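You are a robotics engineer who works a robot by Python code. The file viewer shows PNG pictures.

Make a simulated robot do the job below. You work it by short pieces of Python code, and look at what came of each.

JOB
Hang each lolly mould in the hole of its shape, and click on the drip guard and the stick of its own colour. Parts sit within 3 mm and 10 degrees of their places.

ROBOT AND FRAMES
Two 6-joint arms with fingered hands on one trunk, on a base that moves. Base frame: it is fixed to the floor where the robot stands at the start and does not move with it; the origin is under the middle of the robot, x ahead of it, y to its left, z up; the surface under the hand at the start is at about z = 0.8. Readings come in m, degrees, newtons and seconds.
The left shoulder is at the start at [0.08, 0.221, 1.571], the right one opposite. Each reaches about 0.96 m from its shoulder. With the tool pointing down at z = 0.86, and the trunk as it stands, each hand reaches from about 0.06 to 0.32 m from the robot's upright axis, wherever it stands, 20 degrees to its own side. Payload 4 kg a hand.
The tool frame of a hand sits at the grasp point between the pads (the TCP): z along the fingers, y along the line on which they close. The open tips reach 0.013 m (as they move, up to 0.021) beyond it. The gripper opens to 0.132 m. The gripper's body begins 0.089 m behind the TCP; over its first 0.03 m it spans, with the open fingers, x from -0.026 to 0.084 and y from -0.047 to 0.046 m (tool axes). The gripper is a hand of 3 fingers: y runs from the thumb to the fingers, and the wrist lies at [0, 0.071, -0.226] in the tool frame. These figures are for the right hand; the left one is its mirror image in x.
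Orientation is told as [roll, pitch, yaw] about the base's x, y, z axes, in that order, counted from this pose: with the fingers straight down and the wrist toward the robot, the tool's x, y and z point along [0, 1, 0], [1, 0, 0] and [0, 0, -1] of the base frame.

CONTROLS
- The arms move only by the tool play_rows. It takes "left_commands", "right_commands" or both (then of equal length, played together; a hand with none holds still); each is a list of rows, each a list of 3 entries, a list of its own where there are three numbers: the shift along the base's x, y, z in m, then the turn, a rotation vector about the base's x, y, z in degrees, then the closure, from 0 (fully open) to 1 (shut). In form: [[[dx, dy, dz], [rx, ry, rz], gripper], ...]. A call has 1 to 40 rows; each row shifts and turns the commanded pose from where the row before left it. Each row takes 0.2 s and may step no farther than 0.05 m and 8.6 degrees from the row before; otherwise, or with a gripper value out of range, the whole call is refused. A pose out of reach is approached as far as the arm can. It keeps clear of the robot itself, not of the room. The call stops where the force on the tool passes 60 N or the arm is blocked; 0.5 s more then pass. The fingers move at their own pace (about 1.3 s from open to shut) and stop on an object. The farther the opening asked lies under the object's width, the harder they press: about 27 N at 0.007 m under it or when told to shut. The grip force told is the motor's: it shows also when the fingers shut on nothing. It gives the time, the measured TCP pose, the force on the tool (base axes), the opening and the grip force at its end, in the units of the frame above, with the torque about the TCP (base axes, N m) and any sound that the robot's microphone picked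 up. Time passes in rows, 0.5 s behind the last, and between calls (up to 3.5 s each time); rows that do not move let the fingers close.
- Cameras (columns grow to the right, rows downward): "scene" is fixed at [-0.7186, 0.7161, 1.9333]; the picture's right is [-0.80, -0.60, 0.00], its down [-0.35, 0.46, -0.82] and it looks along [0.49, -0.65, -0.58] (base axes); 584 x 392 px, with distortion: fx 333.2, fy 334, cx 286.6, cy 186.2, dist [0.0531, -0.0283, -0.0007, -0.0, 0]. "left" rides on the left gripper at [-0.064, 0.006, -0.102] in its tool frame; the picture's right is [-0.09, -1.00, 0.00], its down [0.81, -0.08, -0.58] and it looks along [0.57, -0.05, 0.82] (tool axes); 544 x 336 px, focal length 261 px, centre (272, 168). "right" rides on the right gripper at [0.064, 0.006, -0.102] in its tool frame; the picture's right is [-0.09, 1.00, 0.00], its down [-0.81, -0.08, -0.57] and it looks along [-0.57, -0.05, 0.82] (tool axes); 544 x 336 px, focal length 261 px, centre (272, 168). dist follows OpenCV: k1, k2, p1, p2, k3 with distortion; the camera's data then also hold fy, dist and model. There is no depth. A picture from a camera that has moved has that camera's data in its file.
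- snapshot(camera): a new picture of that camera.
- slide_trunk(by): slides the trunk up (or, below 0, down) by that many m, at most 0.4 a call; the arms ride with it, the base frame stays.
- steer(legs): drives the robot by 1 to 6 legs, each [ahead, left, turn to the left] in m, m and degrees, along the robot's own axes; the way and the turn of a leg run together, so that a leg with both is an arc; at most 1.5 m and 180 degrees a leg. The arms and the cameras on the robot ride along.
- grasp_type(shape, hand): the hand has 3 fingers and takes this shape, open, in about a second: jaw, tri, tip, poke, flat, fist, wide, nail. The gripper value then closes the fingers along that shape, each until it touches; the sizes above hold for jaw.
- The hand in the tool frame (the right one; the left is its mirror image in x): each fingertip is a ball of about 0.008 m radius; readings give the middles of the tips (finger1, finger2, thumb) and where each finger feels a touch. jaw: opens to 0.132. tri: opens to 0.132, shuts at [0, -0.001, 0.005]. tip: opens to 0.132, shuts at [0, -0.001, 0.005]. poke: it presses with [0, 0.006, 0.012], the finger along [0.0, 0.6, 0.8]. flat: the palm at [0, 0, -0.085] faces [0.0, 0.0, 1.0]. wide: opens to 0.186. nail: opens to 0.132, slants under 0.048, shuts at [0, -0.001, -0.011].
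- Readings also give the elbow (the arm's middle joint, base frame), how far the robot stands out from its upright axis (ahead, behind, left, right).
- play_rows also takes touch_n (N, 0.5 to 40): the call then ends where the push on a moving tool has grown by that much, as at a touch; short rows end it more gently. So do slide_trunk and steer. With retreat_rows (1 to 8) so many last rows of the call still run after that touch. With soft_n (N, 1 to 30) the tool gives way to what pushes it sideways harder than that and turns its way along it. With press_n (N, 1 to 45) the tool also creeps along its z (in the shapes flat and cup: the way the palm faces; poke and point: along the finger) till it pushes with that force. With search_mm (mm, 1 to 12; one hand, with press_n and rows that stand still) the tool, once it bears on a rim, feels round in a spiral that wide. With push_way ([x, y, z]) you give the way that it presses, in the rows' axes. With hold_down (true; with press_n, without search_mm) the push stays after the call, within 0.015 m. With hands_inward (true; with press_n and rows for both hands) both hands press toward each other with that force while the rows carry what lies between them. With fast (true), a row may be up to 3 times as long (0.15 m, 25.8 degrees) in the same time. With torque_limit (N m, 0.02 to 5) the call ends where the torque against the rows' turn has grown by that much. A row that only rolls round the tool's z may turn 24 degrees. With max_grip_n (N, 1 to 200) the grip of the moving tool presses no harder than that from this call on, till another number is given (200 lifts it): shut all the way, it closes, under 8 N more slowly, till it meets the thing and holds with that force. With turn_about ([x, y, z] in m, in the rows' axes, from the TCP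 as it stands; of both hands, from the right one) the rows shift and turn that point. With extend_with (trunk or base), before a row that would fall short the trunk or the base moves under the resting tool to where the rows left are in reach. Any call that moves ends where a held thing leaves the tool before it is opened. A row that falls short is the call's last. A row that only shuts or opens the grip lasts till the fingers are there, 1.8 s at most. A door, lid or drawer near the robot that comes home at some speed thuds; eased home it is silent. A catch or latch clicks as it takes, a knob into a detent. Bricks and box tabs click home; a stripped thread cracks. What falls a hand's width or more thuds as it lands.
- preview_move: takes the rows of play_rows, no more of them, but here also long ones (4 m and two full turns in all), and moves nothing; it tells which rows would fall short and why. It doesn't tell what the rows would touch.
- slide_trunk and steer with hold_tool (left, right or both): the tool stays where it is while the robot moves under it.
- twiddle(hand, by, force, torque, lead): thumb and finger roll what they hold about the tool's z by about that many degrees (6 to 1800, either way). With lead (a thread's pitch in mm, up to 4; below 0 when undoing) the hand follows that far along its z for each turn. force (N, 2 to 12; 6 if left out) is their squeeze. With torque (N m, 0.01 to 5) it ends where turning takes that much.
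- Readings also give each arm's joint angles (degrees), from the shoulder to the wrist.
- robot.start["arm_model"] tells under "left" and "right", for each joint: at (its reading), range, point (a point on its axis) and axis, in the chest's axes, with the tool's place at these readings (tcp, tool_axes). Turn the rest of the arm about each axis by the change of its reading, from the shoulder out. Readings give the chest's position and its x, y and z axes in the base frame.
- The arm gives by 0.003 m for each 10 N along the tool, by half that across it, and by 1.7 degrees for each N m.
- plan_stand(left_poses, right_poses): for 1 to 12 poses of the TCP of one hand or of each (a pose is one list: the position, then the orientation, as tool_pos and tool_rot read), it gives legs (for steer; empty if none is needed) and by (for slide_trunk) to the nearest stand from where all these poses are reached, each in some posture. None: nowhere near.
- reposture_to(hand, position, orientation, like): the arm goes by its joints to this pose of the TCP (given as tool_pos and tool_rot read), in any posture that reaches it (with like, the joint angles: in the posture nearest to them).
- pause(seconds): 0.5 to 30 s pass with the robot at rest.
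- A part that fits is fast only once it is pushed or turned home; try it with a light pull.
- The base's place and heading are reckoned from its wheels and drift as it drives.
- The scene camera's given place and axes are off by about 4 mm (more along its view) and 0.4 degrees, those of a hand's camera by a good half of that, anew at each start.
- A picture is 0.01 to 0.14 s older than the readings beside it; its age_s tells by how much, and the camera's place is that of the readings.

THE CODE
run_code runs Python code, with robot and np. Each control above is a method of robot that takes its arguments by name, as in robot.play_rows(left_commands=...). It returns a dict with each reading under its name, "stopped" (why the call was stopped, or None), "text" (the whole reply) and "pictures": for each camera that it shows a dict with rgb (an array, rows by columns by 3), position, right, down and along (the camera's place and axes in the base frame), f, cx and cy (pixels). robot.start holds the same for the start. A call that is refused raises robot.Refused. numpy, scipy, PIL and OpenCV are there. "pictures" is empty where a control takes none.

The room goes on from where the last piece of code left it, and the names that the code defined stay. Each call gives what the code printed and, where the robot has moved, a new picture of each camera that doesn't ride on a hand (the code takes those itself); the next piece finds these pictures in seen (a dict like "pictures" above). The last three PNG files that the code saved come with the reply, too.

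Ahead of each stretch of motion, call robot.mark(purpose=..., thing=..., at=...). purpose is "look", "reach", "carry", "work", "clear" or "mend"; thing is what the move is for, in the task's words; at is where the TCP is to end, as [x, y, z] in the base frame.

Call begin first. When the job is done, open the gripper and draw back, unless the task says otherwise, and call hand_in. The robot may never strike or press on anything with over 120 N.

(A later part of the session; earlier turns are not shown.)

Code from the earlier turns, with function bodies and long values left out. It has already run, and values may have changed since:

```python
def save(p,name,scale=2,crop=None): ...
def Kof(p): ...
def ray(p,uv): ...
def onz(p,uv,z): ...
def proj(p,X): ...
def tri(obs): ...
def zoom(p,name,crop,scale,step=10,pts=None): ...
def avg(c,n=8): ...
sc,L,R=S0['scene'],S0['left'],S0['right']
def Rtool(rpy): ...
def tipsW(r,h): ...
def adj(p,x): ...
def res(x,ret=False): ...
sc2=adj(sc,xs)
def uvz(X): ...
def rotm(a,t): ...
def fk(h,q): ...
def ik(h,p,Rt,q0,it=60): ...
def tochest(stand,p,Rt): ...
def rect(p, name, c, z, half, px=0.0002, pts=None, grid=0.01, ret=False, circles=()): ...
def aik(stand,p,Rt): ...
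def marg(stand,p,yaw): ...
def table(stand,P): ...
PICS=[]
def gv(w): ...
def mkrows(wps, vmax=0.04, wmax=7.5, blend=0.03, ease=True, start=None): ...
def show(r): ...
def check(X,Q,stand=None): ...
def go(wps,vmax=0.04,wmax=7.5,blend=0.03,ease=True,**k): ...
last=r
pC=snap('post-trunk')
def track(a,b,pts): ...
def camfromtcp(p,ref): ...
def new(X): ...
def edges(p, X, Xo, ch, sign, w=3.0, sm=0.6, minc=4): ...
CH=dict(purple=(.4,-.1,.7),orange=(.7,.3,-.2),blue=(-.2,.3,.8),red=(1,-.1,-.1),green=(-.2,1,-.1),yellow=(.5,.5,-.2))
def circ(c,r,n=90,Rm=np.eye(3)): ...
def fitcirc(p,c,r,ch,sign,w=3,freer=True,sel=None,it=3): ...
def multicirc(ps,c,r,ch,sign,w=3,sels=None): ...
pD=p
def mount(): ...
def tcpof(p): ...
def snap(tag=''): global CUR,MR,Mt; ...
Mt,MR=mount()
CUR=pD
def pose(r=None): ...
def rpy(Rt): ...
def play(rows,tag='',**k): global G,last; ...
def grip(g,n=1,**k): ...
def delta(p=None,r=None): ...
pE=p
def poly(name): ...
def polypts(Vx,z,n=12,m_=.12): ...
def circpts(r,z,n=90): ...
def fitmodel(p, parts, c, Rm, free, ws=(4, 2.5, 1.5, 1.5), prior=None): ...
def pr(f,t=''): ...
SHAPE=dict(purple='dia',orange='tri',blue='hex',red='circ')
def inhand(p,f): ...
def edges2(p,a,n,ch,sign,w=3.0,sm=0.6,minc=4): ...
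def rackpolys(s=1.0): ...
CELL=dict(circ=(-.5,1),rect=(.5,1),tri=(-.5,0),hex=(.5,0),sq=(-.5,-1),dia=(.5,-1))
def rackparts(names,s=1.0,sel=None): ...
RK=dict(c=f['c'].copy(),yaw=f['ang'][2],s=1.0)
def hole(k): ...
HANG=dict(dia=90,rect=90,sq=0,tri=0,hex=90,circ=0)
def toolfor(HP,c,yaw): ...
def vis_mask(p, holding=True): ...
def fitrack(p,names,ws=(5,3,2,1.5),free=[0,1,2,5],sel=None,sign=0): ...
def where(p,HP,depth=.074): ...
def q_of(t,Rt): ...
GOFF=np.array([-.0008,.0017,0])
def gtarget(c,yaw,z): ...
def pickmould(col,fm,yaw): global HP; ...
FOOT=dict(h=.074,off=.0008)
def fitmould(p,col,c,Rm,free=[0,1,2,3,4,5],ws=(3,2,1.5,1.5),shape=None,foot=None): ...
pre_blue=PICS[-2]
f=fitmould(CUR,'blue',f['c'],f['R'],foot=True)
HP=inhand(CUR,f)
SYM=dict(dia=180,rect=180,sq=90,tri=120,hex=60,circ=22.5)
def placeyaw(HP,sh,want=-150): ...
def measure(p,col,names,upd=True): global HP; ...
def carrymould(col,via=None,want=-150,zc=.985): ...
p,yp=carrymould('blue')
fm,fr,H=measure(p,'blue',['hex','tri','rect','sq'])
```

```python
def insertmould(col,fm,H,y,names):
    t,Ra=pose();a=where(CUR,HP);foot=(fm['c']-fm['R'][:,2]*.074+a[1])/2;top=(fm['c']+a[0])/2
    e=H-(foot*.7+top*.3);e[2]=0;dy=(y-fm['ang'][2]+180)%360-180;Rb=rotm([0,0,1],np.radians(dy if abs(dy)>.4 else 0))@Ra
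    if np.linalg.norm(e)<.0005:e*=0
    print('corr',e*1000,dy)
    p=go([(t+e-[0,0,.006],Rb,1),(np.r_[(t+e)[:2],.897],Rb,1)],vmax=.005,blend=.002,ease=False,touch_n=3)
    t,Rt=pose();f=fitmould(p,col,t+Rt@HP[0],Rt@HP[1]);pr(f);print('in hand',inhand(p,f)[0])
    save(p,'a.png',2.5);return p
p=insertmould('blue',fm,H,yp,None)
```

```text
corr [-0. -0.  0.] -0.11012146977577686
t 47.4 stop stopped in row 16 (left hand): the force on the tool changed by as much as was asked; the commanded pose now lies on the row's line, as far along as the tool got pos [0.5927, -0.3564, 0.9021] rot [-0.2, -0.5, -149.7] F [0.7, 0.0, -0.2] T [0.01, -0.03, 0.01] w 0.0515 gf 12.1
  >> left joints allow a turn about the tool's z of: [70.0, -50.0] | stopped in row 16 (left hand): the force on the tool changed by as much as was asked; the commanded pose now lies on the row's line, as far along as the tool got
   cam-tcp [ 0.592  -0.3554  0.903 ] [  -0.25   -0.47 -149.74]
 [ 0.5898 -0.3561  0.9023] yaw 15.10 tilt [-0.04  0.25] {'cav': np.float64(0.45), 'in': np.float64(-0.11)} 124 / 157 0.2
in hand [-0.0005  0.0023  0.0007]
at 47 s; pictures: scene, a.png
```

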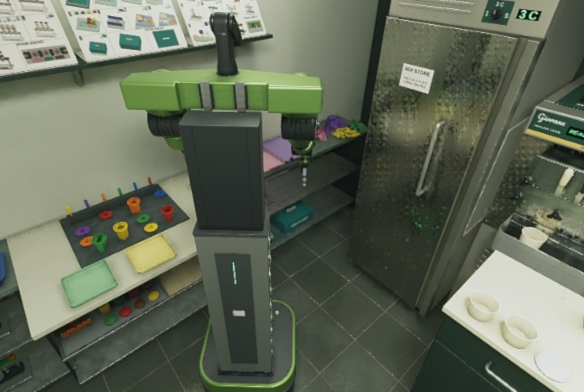

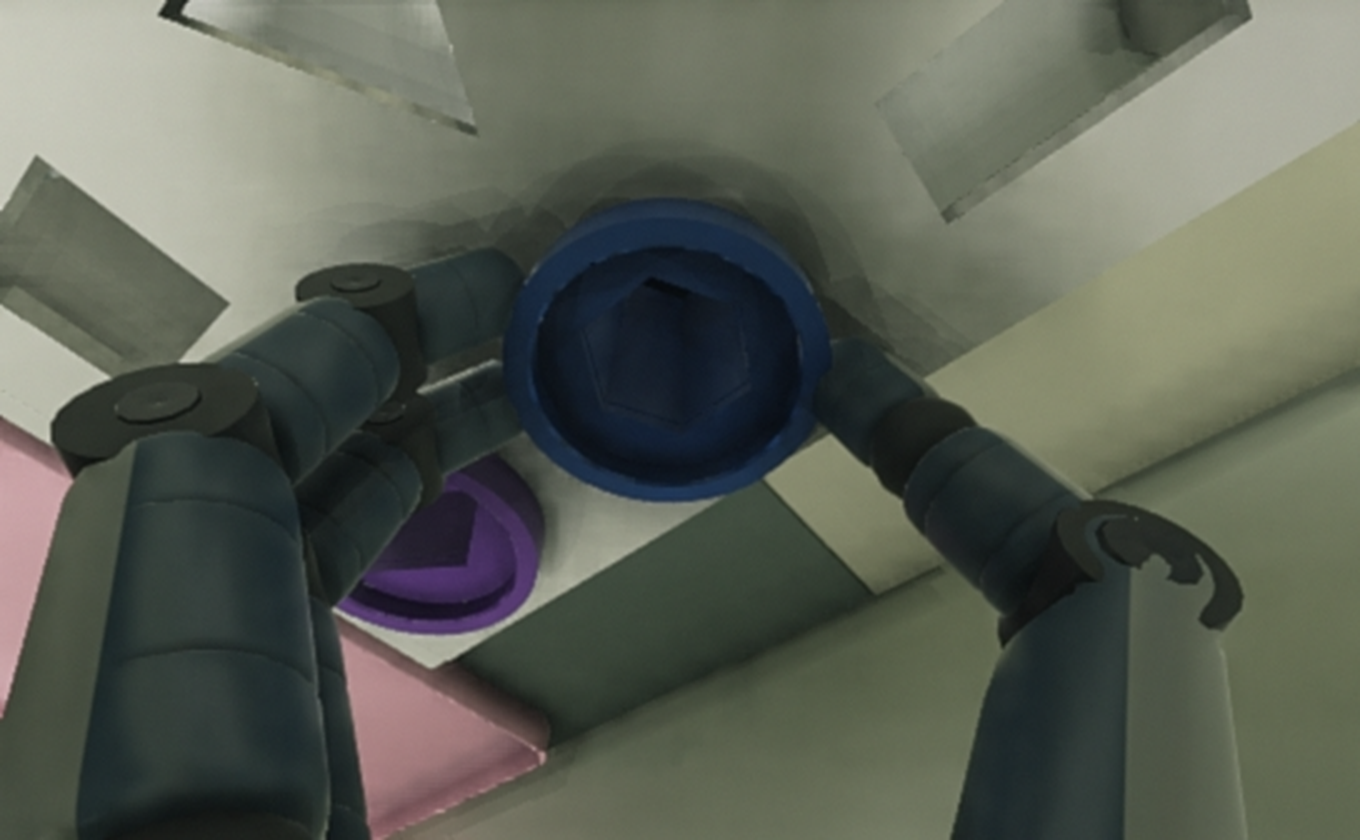

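```python
def release(col):
    t=pose()[0];robot.mark(purpose='clear',thing=col+' lolly mould',at=[t[0],t[1],.95])
    p=play([[[0,0,0],[0,0,0],gv(.060)],[[0,0,.0005],[0,0,0],gv(.069)]],tag='released '+col)
    sh=SHAPE[col];f=fitmould(p,col,hole(sh)+[0,0,.011],yp,[0,1,2,5]);pr(f);print('hole',hole(sh));return p
p=release('blue')
Y=new(onz(L,[(544,138),(511.2,139.3),(507.8,169),(544,169)],.871));print(Y,np.linalg.norm(np.diff(Y,axis=0),axis=1),np.degrees(np.arctan2(*np.diff(Y,axis=0)[:,1::-1].T)))
cy,_,e,_=fitcirc(L,(.578,.25,.878),.03,CH['yellow'],-1,8,freer=False);cy=new(cy);print(cy,len(e))
rect(sc2,'b.png',(.575,.30),.872,(.06,.1),.0002)
rect(sc2,'c.png',(.512,.045),.872,(.06,.1),.0002)
save(p,'a.png',2.5)
```

```text
t 48.8 stop None pos [0.592, -0.356, 0.9024] rot [-0.2, -0.6, -149.7] F [0.2, 0.0, 0.1] T [0.01, 0.02, 0.01] w 0.0694 gf 0.0
  >> left joints allow a turn about the tool's z of: [70.0, -50.0]
   cam-tcp [ 0.5928 -0.3566  0.9024] [  -0.25   -0.62 -149.64]
 [ 0.5916 -0.3579  0.8979] yaw 14.80 tilt [0. 0.] {'cav': np.float64(0.43), 'in': np.float64(-0.11)} 157 / 175 0.23
hole [ 0.5905 -0.357   0.8886]
[[0.5861 0.2105 0.871 ]
 [0.604  0.2171 0.871 ]
 [0.5943 0.2427 0.871 ]
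 [0.5736 0.2349 0.871 ]] [0.0191 0.0274 0.0221] [  20.2909  110.7634 -159.1847]
[0.5859 0.2252 0.878 ] 49
at 49 s; pictures: scene, b.png, c.png, a.png
```

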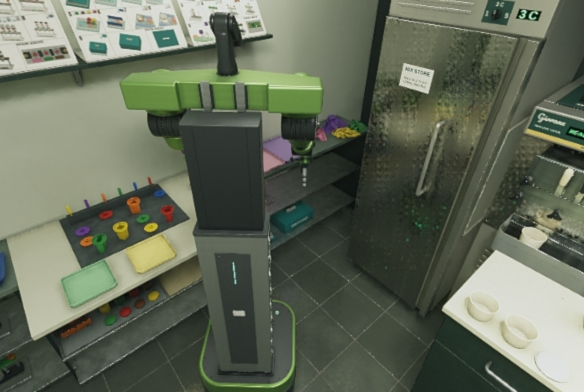

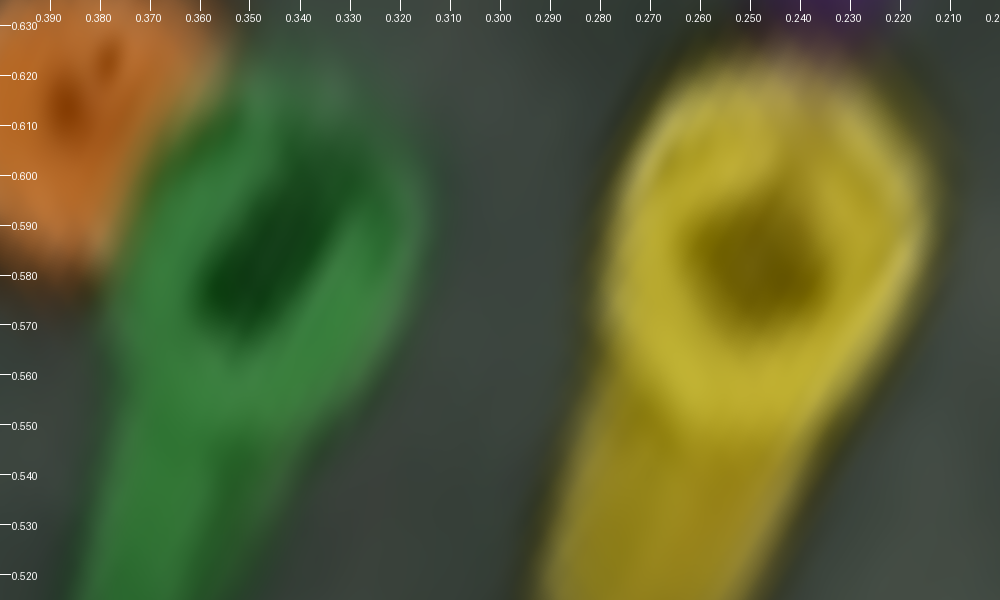

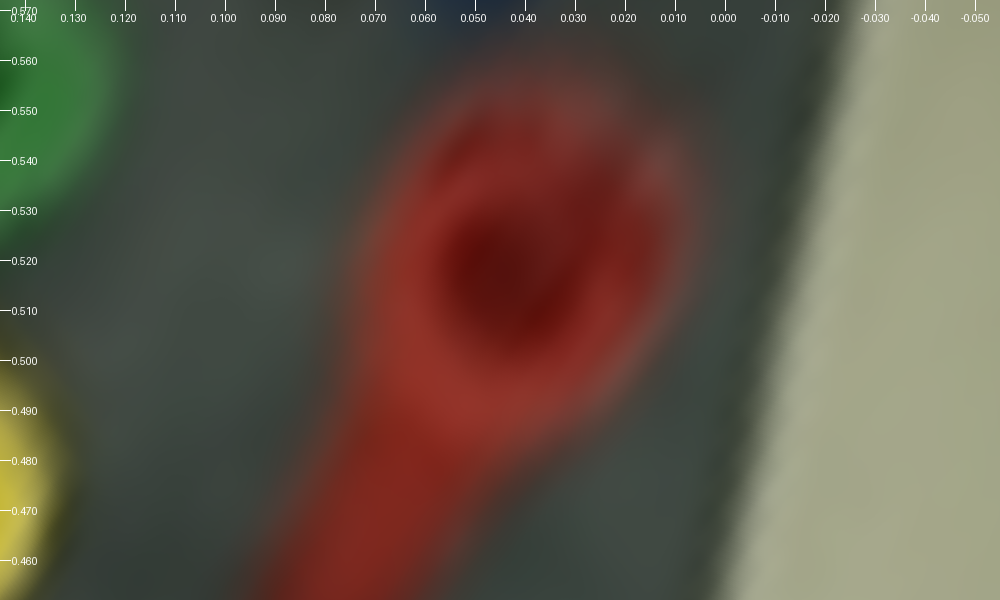

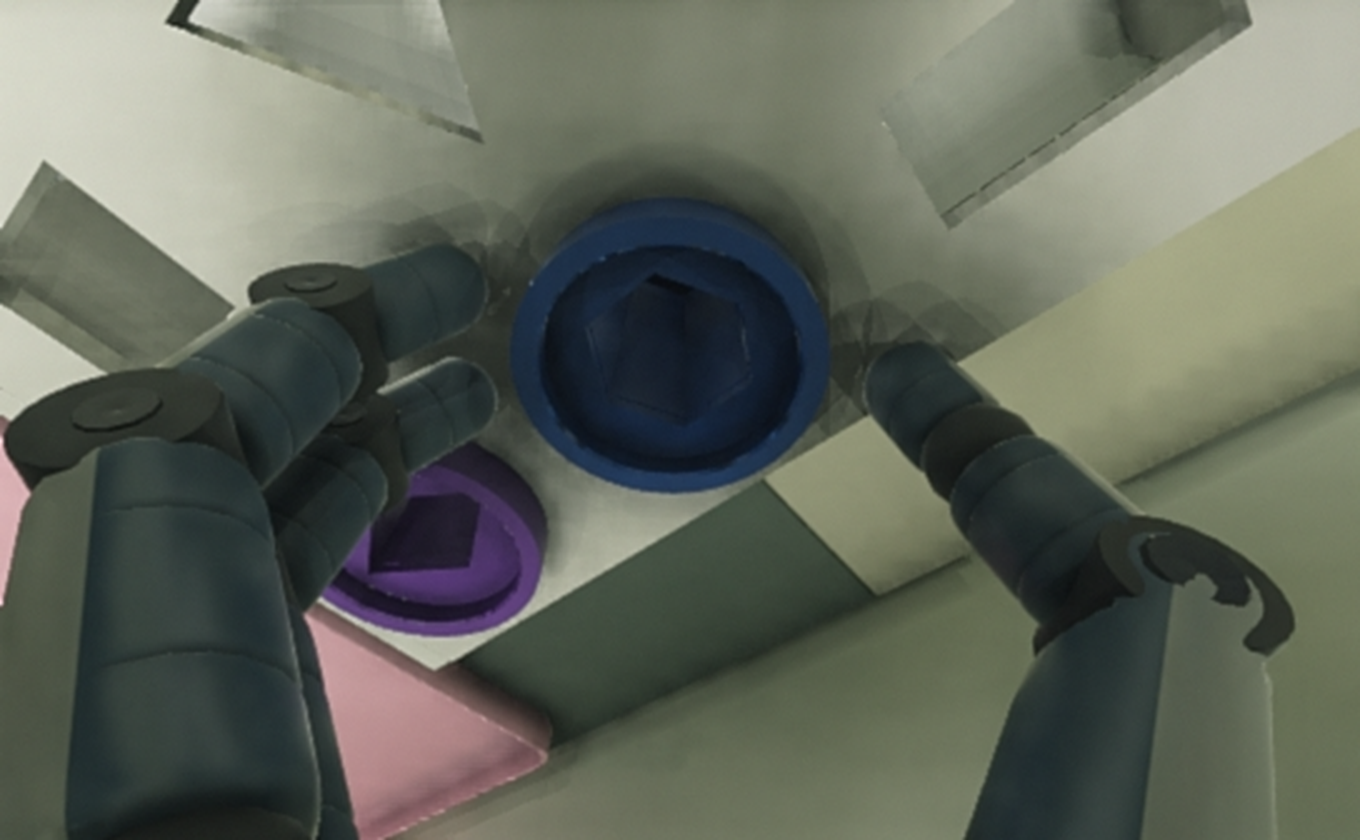

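```python
SHAPE.update(yellow='sq',green='rect')
def reachmould(col,c,yaw,ang,mid=None,zt=.945):
    robot.mark(purpose='reach',thing=col+' lolly mould',at=[c[0],c[1],.878])
    t=pose()[0];tg_=gtarget(c,yaw,.92)
    wps=[((t[0],t[1],zt),None,gv(.072))]+([(mid[0],mid[1],gv(.078))] if mid else [])+[((tg_[0],tg_[1],zt),yaw,gv(.082)),(tg_,yaw,gv(.082))]
    rows,X,Q=mkrows(wps);print('margin',check(X,Q),len(rows))
    p=go(wps,tag='hover '+col)
    fm=fitmould(p,col,np.array([c[0],c[1],.877]),ang,[0,1,2,5],ws=(9,6,4,2,1.5));pr(fm)
    zoom(p,'a.png',(0,0,544,336),2.5,20,fm['pts']);return fm
fm=reachmould('yellow',cy,-114.5,20.5,mid=((.62,-.03,.945),-145))
```

```text
margin 14.55320069097975 18
t 53.0 stop None pos [0.5864, 0.2303, 0.9168] rot [-0.3, 0.1, -114.6] F [0.2, -0.1, 0.1] T [0.01, -0.01, -0.01] w 0.0799 gf 0.1
  >> left joints allow a turn about the tool's z of: [30.0, -50.0]
   cam-tcp [0.587  0.2304 0.9165] [  -0.17    0.2  -114.52]
 [0.585  0.2265 0.8773] yaw 20.24 tilt [0. 0.] {'cav': np.float64(0.19), 'in': np.float64(-0.05)} 170 / 175 0.15
at 53 s; pictures: scene, a.png
```

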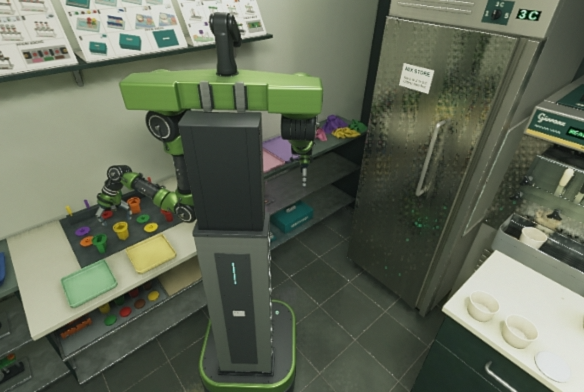

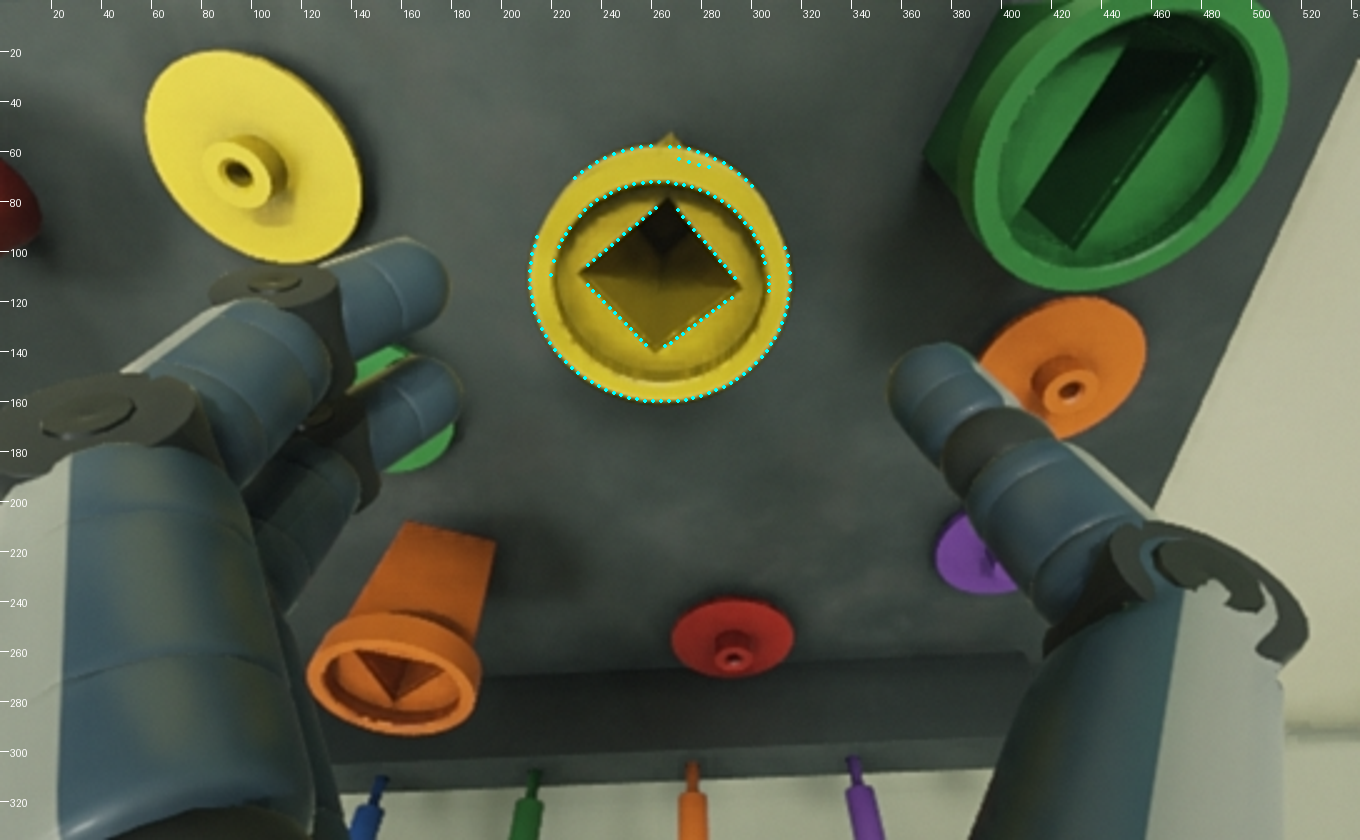

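```python
pY=CUR
f=pickmould('yellow',fm,-115)
f=fitmould(CUR,'yellow',f['c'],f['R'],foot=True);pr(f);HP=inhand(CUR,f)
Y=onz(pY,[(451.5,15),(484.5,21.5),(429.5,99),(408.5,83)],.871);print(Y.mean(0),np.linalg.norm(Y-np.roll(Y,1,0),axis=1),np.degrees(np.arctan2(*(Y-np.roll(Y,1,0))[:,1::-1].T)))
fg=fitmould(pY,'green',np.r_[Y.mean(0)[:2],.877],-35,[0,1,2,5],ws=(6,4,2,1.5));pr(fg)
```

```text
t 54.7 stop None pos [0.5868, 0.2263, 0.882] rot [0.2, 0.1, -115.3] F [0.0, -0.4, 0.6] T [0.01, -0.01, 0.0] w 0.0715 gf 0.1
  >> left joints allow a turn about the tool's z of: [30.0, -60.0]
   cam-tcp [0.5861 0.2258 0.8828] [   0.3     0.07 -115.11]
 [0.5838 0.2269 0.8789] yaw 20.22 tilt [0. 0.] {'cav': np.float64(0.2), 'in': np.float64(-0.15)} 164 / 177 0.18
in hand before [-0.0025  0.      0.0039]
t 56.2 stop None pos [0.5852, 0.2268, 0.8805] rot [0.2, 0.1, -115.3] F [0.1, 0.1, 0.3] T [-0.04, 0.0, 0.01] w 0.0519 gf 11.9
  >> left joints allow a turn about the tool's z of: [30.0, -60.0]
   cam-tcp [0.5865 0.226  0.8796] [   0.24    0.17 -115.18]
 [0.5851 0.2239 0.8781] yaw 20.04 tilt [-0.22  0.23] {'cav': np.float64(0.21), 'in': np.float64(-0.11)} 160 / 174 0.17
in hand [-0.0003  0.0025  0.0015] [-0.0512 -0.2886] [[-0.0091, 0.0289, 0.0049], [0.0086, 0.03, 0.0045], [-0.0001, -0.0273, 0.0045]]
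 [0.5851 0.2239 0.8783] yaw 20.02 tilt [ 0.18 -0.07] {'cav': np.float64(0.22), 'in': np.float64(-0.03)} 172 / 185 0.17
[0.587  0.3269 0.871 ] [0.035  0.0177 0.0419 0.0177] [ 142.1397   61.6961  -38.2164 -140.9181]
 [0.5878 0.3273 0.8772] yaw -39.08 tilt [0. 0.] {'cav': np.float64(0.18), 'in': np.float64(0.06)} 163 / 178 0.2
at 56 s; pictures: scene, a.png
```

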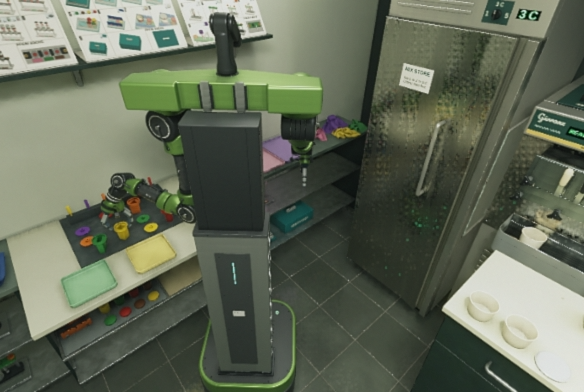

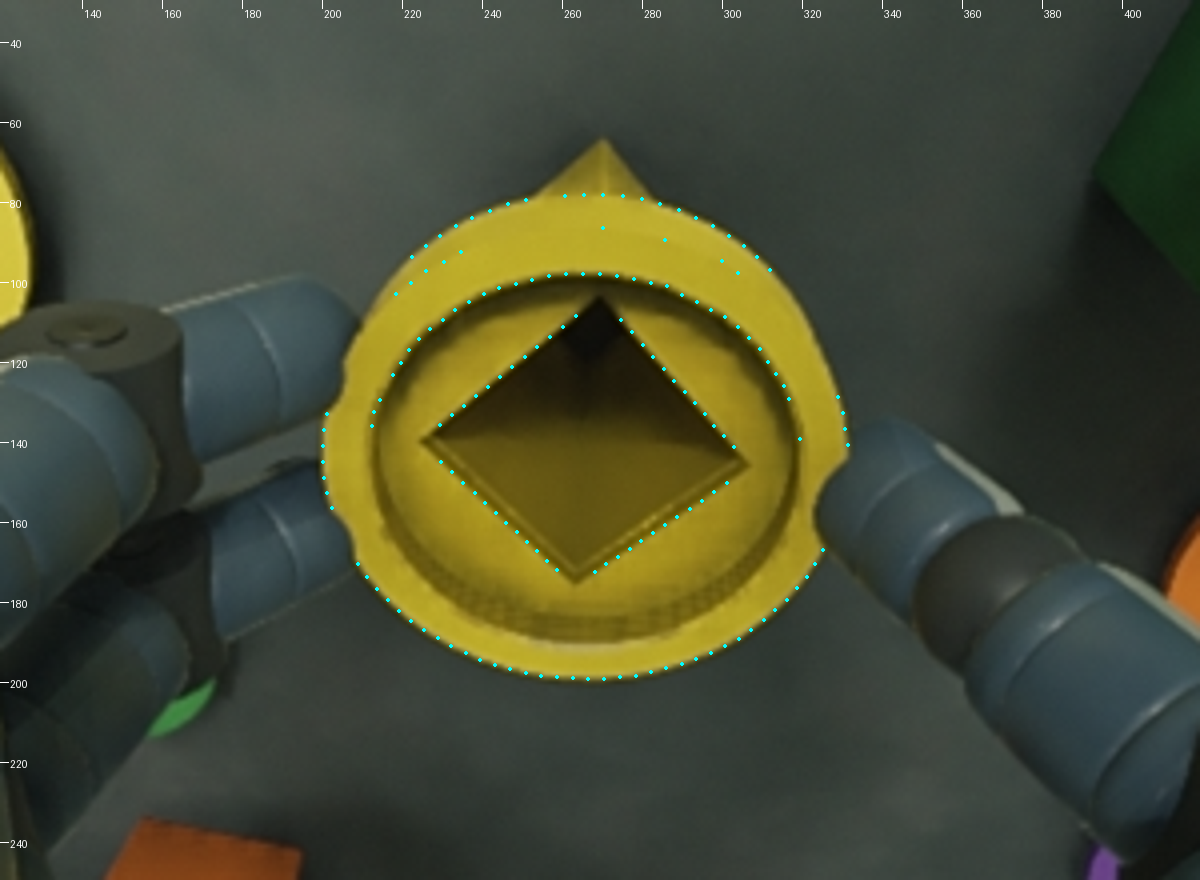

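```python
def carrymould(col,via=None,mid=None,want=-150,zc=.985):
    sh=SHAPE[col];y=placeyaw(HP,sh,want);H=hole(sh)
    tp,Rt=toolfor(HP,H+[0,0,.074+.010],y);print('place at',tp,rpy(Rt))
    robot.mark(purpose='carry',thing=col+' lolly mould',at=[tp[0],tp[1],.901])
    t,Ra=pose();y0=rpy(Ra)[2]
    wps=[((t[0],t[1],.93),None,1),((t[0],t[1],zc-.005),via if via is not None else y0,1)]+([(mid[0],mid[1],1)] if mid else [])+[((tp[0],tp[1],zc+.015),Rt,1),(tp,Rt,1)]
    rows,X,Q=mkrows(wps,blend=.02);print('margin',check(X,Q),len(rows))
    return go(wps,blend=.02,tag='over '+sh),y
p,yp=carrymould('yellow',mid=((.595,-.06,.988),-152))
fm,fr,H=measure(p,'yellow',['sq','tri'])
```

```text
place at [ 0.4973 -0.4113  0.9739] [   0.4314    0.1813 -150.1486]
margin 3.555794921463516 21
t 61.0 stop None pos [0.4991, -0.41, 0.9746] rot [0.3, -0.1, -150.2] F [0.3, -0.5, -0.7] T [0.02, -0.02, -0.02] w 0.0517 gf 12.1
  >> left joints allow a turn about the tool's z of: [80.0, -10.0]
   cam-tcp [ 0.4993 -0.409   0.975 ] [   0.26   -0.14 -150.04]
mould [ 0.4972 -0.4103  0.973 ] yaw -15.38 tilt [0.4  0.04] {'cav': np.float64(0.31), 'in': np.float64(-0.16)} 153 / 172 0.22
   in hand [0.0001 0.0025 0.0019] foot [-0.0004  0.0028  0.0759] was [-0.0009  0.0027  0.0753]
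rack [ 0.553  -0.3454  0.8896] yaw -15.24 tilt [0. 0.] {} 25 / 29 0.17
   foot-hole [1.8 0.  9.5] by HP [ 1.5  0.5 10.1] hole [ 0.4949 -0.4104  0.8896] nominal [ 0.495  -0.4122  0.8886]
at 61 s; pictures: scene, a.png
```

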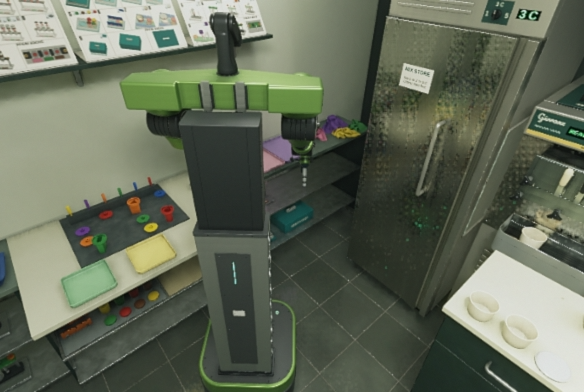

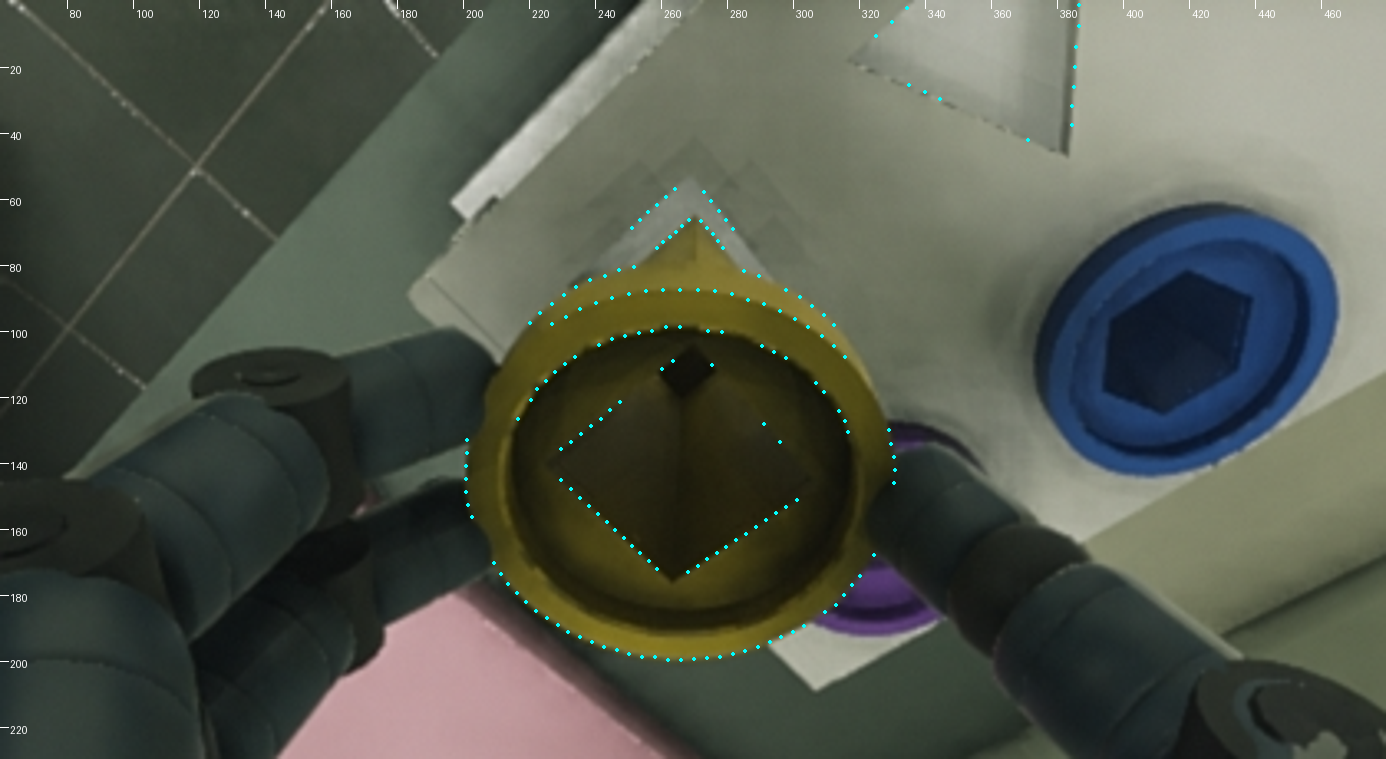

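```python
def resnap():
    global Mt,MR,CUR
    p=dict(robot.snapshot(camera='left')['pictures']['left']);p['tag']='re';d=p['position']-CUR['position'];p['tcp'],p['Rt']=tcpof(p);p['tips']=CUR['tips'];CUR=p;print('settled by',(d*1000).round(1),p['age_s']);return p
p=resnap()
fm,fr,H=measure(p,'yellow',['sq','tri'])
```

```text
settled by [0. 0. 0.] 0.033
mould [ 0.4972 -0.4103  0.9731] yaw -15.16 tilt [ 0.35 -0.02] {'cav': np.float64(0.3), 'in': np.float64(-0.18)} 152 / 175 0.22
   in hand [0.0001 0.0025 0.0019] foot [-0.0005  0.0027  0.0759] was [-0.0009  0.0027  0.0753]
rack [ 0.553  -0.3454  0.8896] yaw -15.24 tilt [0. 0.] {} 27 / 31 0.17
   foot-hole [1.8 0.1 9.5] by HP [ 1.5  0.5 10.1] hole [ 0.4949 -0.4104  0.8896] nominal [ 0.495  -0.4122  0.8886]
at 61 s; pictures: a.png
```

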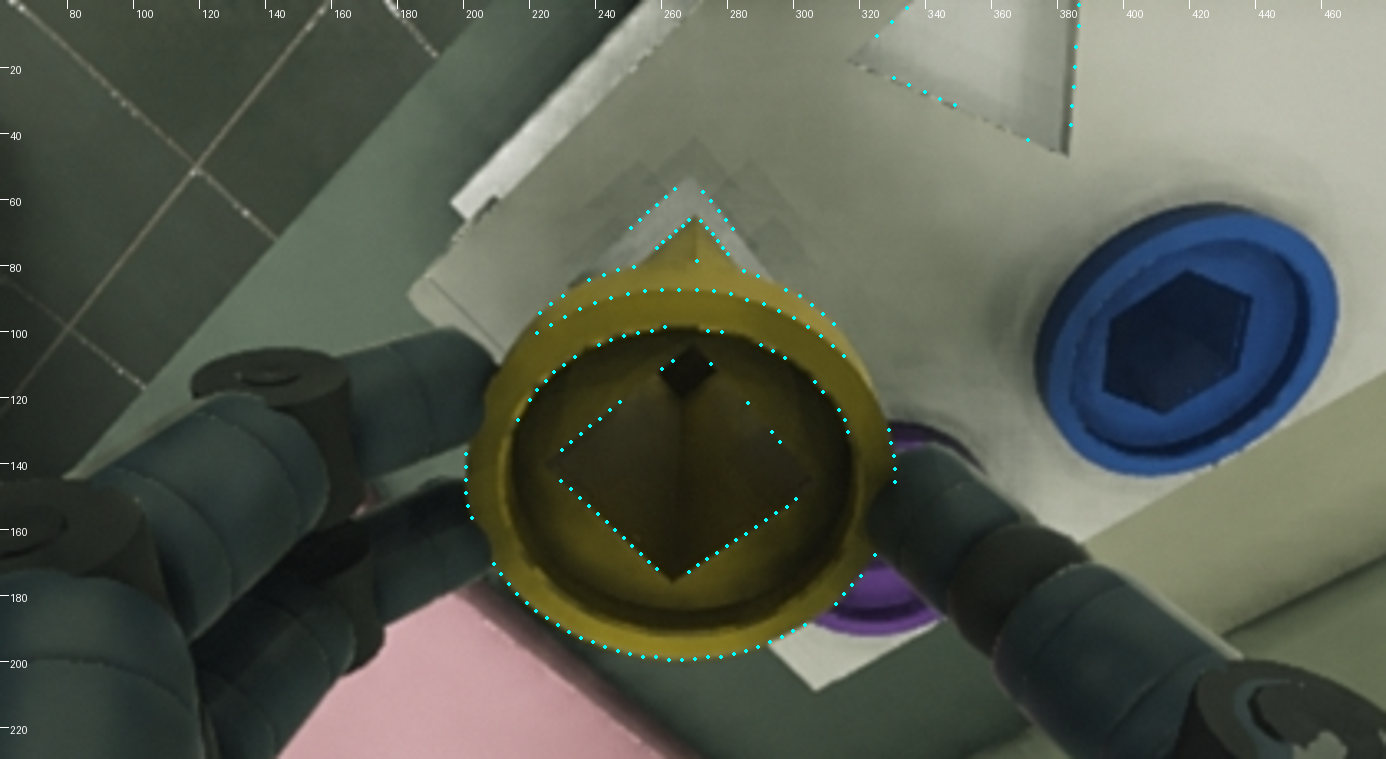

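```python
def insertmould(col,fm,H,y,gain=.7):
    t,Ra=pose();a=where(CUR,HP);foot=(fm['c']-fm['R'][:,2]*.074+a[1])/2;top=(fm['c']+a[0])/2
    e=(H-(foot*.7+top*.3))*gain;e[2]=0;dy=(y-fm['ang'][2]+180)%360-180;Rb=rotm([0,0,1],np.radians(dy if abs(dy)>.5 else 0))@Ra
    if np.linalg.norm(e)<.0004:e*=0
    print('corr',e*1000,dy)
    p=go([(t+e-[0,0,.006],Rb,1),(np.r_[(t+e)[:2],.897],Rb,1)],vmax=.005,blend=.002,ease=False,touch_n=3)
    t,Rt=pose();f=fitmould(p,col,t+Rt@HP[0],Rt@HP[1]);pr(f);print('in hand',inhand(p,f)[0])
    save(p,'a.png',2.5);return p
p=insertmould('yellow',fm,H,yp)
```

```text
corr [-1.2564 -0.2107  0.    ] 0.20518886105946876
t 64.7 stop stopped in row 16 (left hand): the force on the tool changed by as much as was asked; the commanded pose now lies on the row's line, as far along as the tool got pos [0.4952, -0.4118, 0.9103] rot [0.4, -0.1, -150.1] F [2.3, -0.6, -1.2] T [0.01, -0.06, -0.01] w 0.0517 gf 12.2
  >> left joints allow a turn about the tool's z of: [80.0, -30.0] | stopped in row 16 (left hand): the force on the tool changed by as much as was asked; the commanded pose now lies on the row's line, as far along as the tool got
   cam-tcp [ 0.4953 -0.4116  0.9107] [   0.36   -0.15 -150.13]
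 [ 0.4939 -0.4125  0.9087] yaw -15.15 tilt [-1.63  3.68] {'cav': np.float64(0.35), 'in': np.float64(0.25)} 135 / 149 0.17
in hand [0.0001 0.0017 0.0021]
at 65 s; pictures: scene, a.png
```

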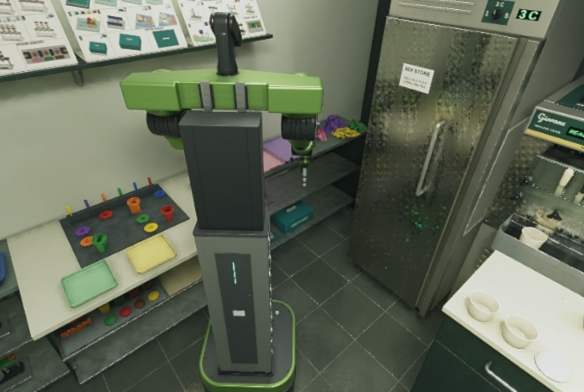

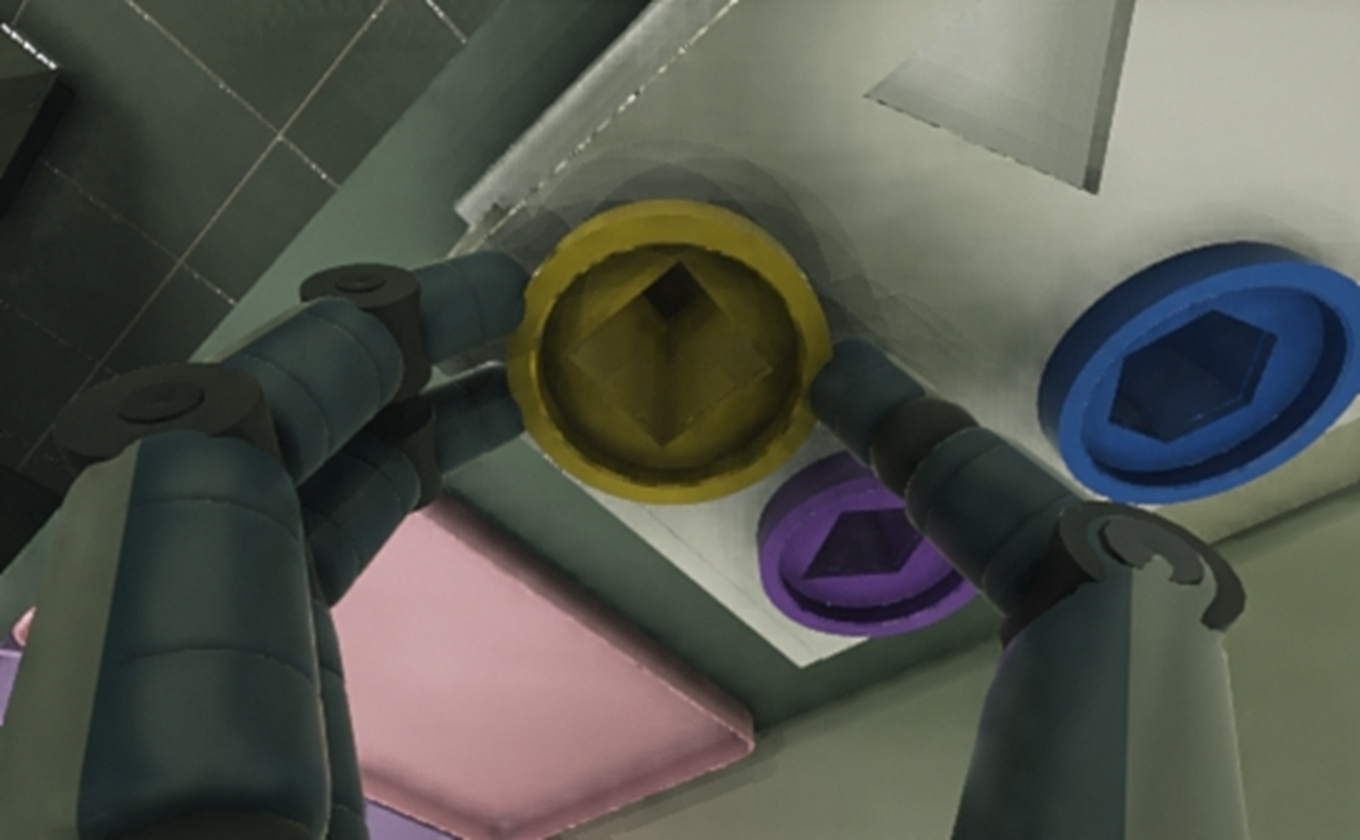

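```python
t,Rt=pose()
fr=fitrack(p,['tri'],free=[0,1],sel=lambda X,N,a:a[:,0]>0);pr(fr)
fb=fitmould(p,'blue',hole('hex')+[0,0,.011],15,[0,1,2,5]);pr(fb);print(hole('hex'))
fp=fitmould(p,'purple',hole('dia')+[0,0,.011],75,[0,1,2,5]);pr(fp);print(hole('dia'))
f=fitmould(p,'yellow',t+Rt@HP[0],Rt@HP[1]);pr(f)
print(f['c']-f['R'][:,2]*.02,hole('sq'),fr['c']+fr['R']@np.r_[np.array(CELL['sq'])*.078,0])
zoom(p,'a.png',(160,0,544,270),3.6,20,np.vstack([f['pts'],fr['pts'],fb['pts'],fp['pts']]))
pq=PICS[-2]
fb=fitmould(pq,'blue',hole('hex')+[0,0,.011],15,[0,1,2,5]);pr(fb)
rect(pq,'b.png',hole('sq'),.8886,.04,.0001,pts=[hole('sq')+rotm([0,0,1],np.radians(-15))@[a*.0175,b*.0175,0] for a in (-1,1) for b in (-1,1)])
print(last['left_touch'],last['left_fingertips'])
```

```text
[ 0.5539 -0.347   0.8886] yaw -14.95 tilt [0. 0.] {} 18 / 20 0.12
 [ 0.5929 -0.3569  0.8977] yaw 14.87 tilt [0. 0.] {'cav': np.float64(0.44), 'in': np.float64(0.14)} 210 / 218 0.18
[ 0.5905 -0.357   0.8886]
 [ 0.5724 -0.4332  0.8977] yaw 74.47 tilt [0. 0.] {'cav': np.float64(0.05), 'in': np.float64(0.19)} 124 / 132 0.19
[ 0.5704 -0.4323  0.8886]
 [ 0.4939 -0.4125  0.9087] yaw -15.15 tilt [-1.63  3.68] {'cav': np.float64(0.35), 'in': np.float64(0.25)} 135 / 149 0.17
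[ 0.4945 -0.4138  0.8887] [ 0.495  -0.4122  0.8886] [ 0.4961 -0.4123  0.8886]
 [ 0.5929 -0.3553  0.8966] yaw 14.73 tilt [0. 0.] {'cav': np.float64(0.43), 'in': np.float64(0.11)} 228 / 235 0.17
[[-0.0088, 0.0284, 0.0048], [0.01, 0.0293, 0.0054], [0.0003, -0.0275, 0.0037]] [[-0.0117, 0.0335, 0.0049], [0.0123, 0.0339, 0.0052], [-0.0006, -0.034, 0.0028]]
at 65 s; pictures: a.png, b.png
```

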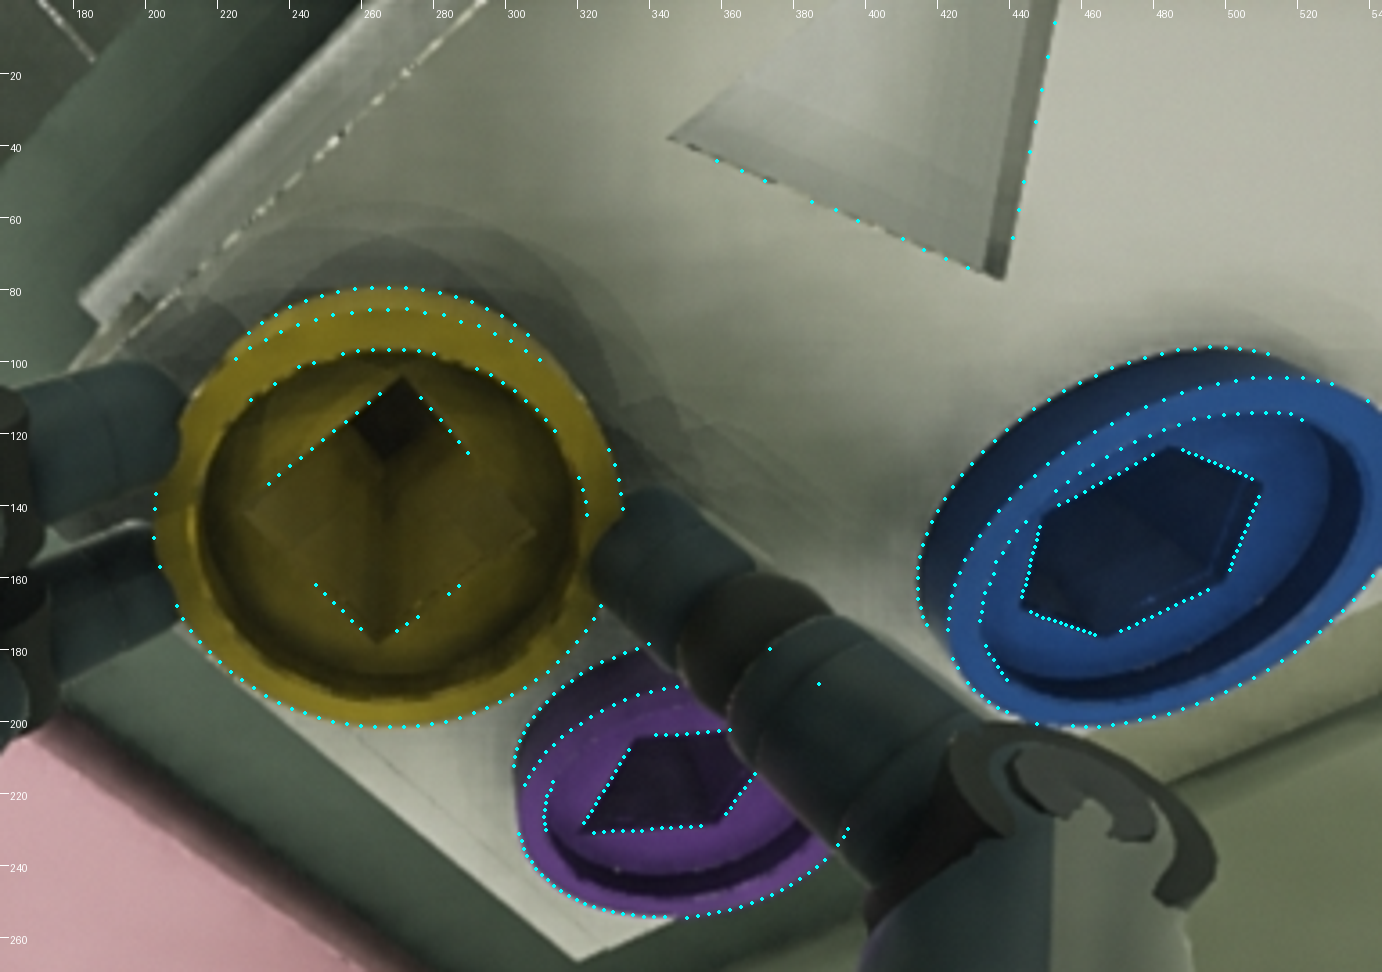

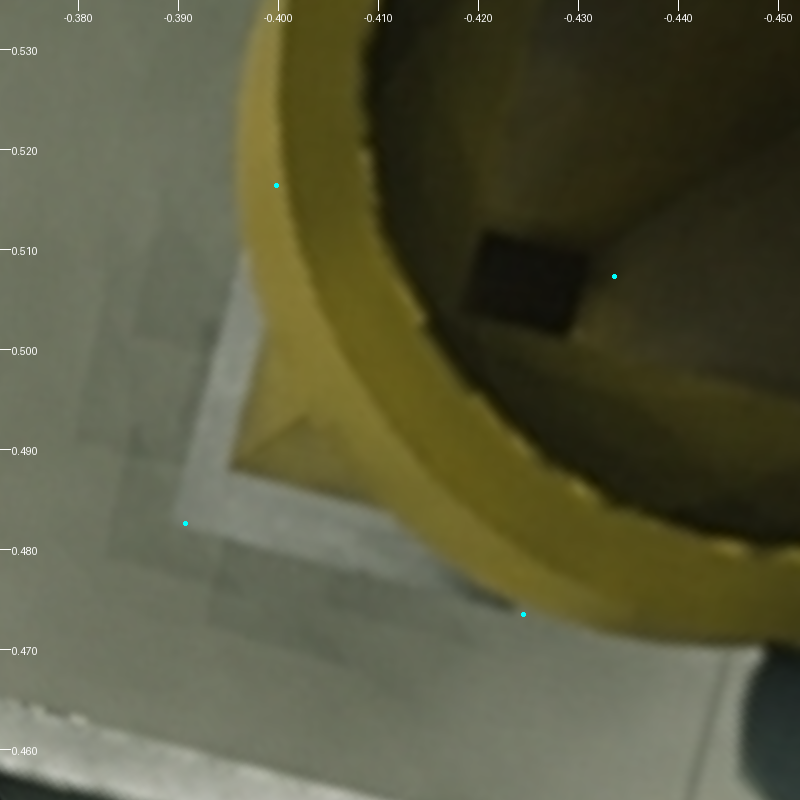

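```python
t,Rt=pose();e=np.array([.0019,.0007,0])
p=go([(t+e-[0,0,.001],None,1),(np.r_[(t+e)[:2],.898],None,1)],vmax=.003,blend=.001,ease=False,touch_n=4)
t,Rt=pose();f=fitmould(p,'yellow',t+Rt@HP[0],f['R']);pr(f);print('in hand',inhand(p,f)[0])
save(p,'a.png',2.5)
```

```text
t 66.5 stop stopped in row 6 (left hand): the force on the tool changed by as much as was asked; the commanded pose now lies on the row's line, as far along as the tool got pos [0.4974, -0.4114, 0.9018] rot [0.2, -0.2, -150.1] F [1.1, -0.4, -0.6] T [-0.03, 0.02, 0.04] w 0.0517 gf 12.3
  >> left joints allow a turn about the tool's z of: [80.0, -30.0] | stopped in row 6 (left hand): the force on the tool changed by as much as was asked; the commanded pose now lies on the row's line, as far along as the tool got
   cam-tcp [ 0.4969 -0.4119  0.9019] [   0.19   -0.14 -150.18]
 [ 0.4954 -0.413   0.8996] yaw -15.31 tilt [0.07 1.06] {'cav': np.float64(0.35), 'in': np.float64(-0.22)} 139 / 162 0.23
in hand [0.0003 0.0018 0.0024]
at 67 s; pictures: scene, a.png
```

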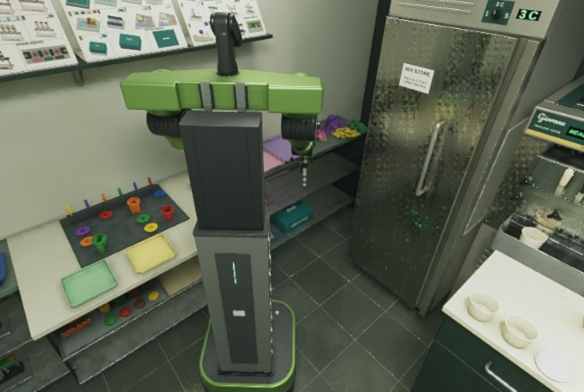

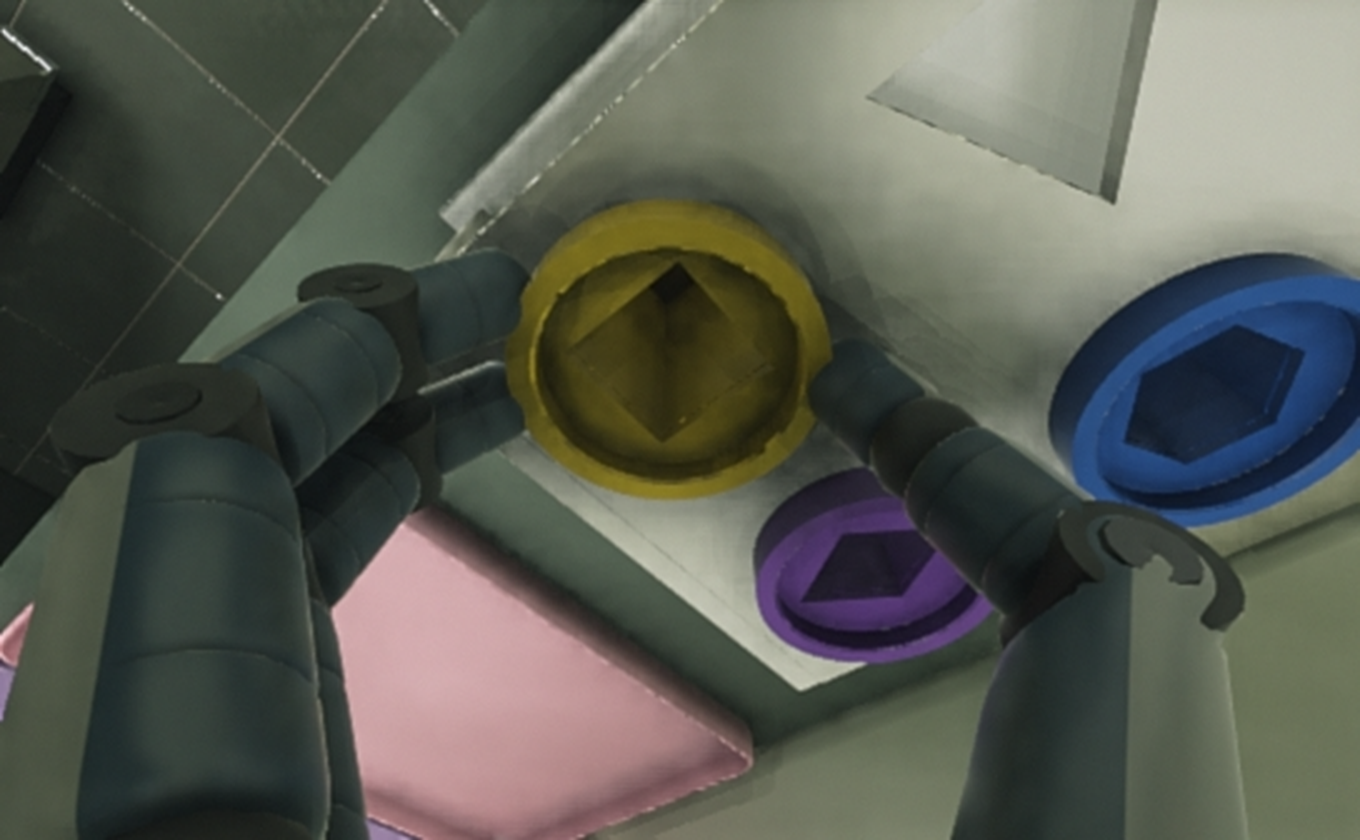

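```python
p=release('yellow');save(p,'b.png',2.5)
fm=reachmould('green',fg['c'],-85,-39.1,mid=((.60,-.02,.945),-140))
```

```text
t 68.2 stop None pos [0.4969, -0.4103, 0.9026] rot [0.2, -0.1, -150.1] F [-0.5, 0.5, 0.2] T [-0.01, 0.0, -0.01] w 0.0678 gf 0.0
  >> left joints allow a turn about the tool's z of: [80.0, -30.0]
   cam-tcp [ 0.4971 -0.41    0.9026] [   0.36   -0.11 -150.08]
 [ 0.4958 -0.4124  0.8976] yaw -14.72 tilt [0. 0.] {'cav': np.float64(0.33), 'in': np.float64(-0.14)} 152 / 178 0.22
hole [ 0.495  -0.4122  0.8886]
margin 7.710746064334828 22
t 73.6 stop None pos [0.5893, 0.3281, 0.9198] rot [0.0, 0.1, -85.2] F [0.4, 0.0, -0.3] T [0.0, 0.05, 0.0] w 0.0794 gf 0.0
  >> left joints allow a turn about the tool's z of: [50.0, -30.0]
   cam-tcp [0.589  0.3292 0.9219] [  0.04   0.16 -85.13]
 [0.5884 0.326  0.8788] yaw -39.20 tilt [0. 0.] {'cav': np.float64(0.23), 'in': np.float64(0.11)} 171 / 176 0.17
at 74 s; pictures: scene, b.png, a.png
```

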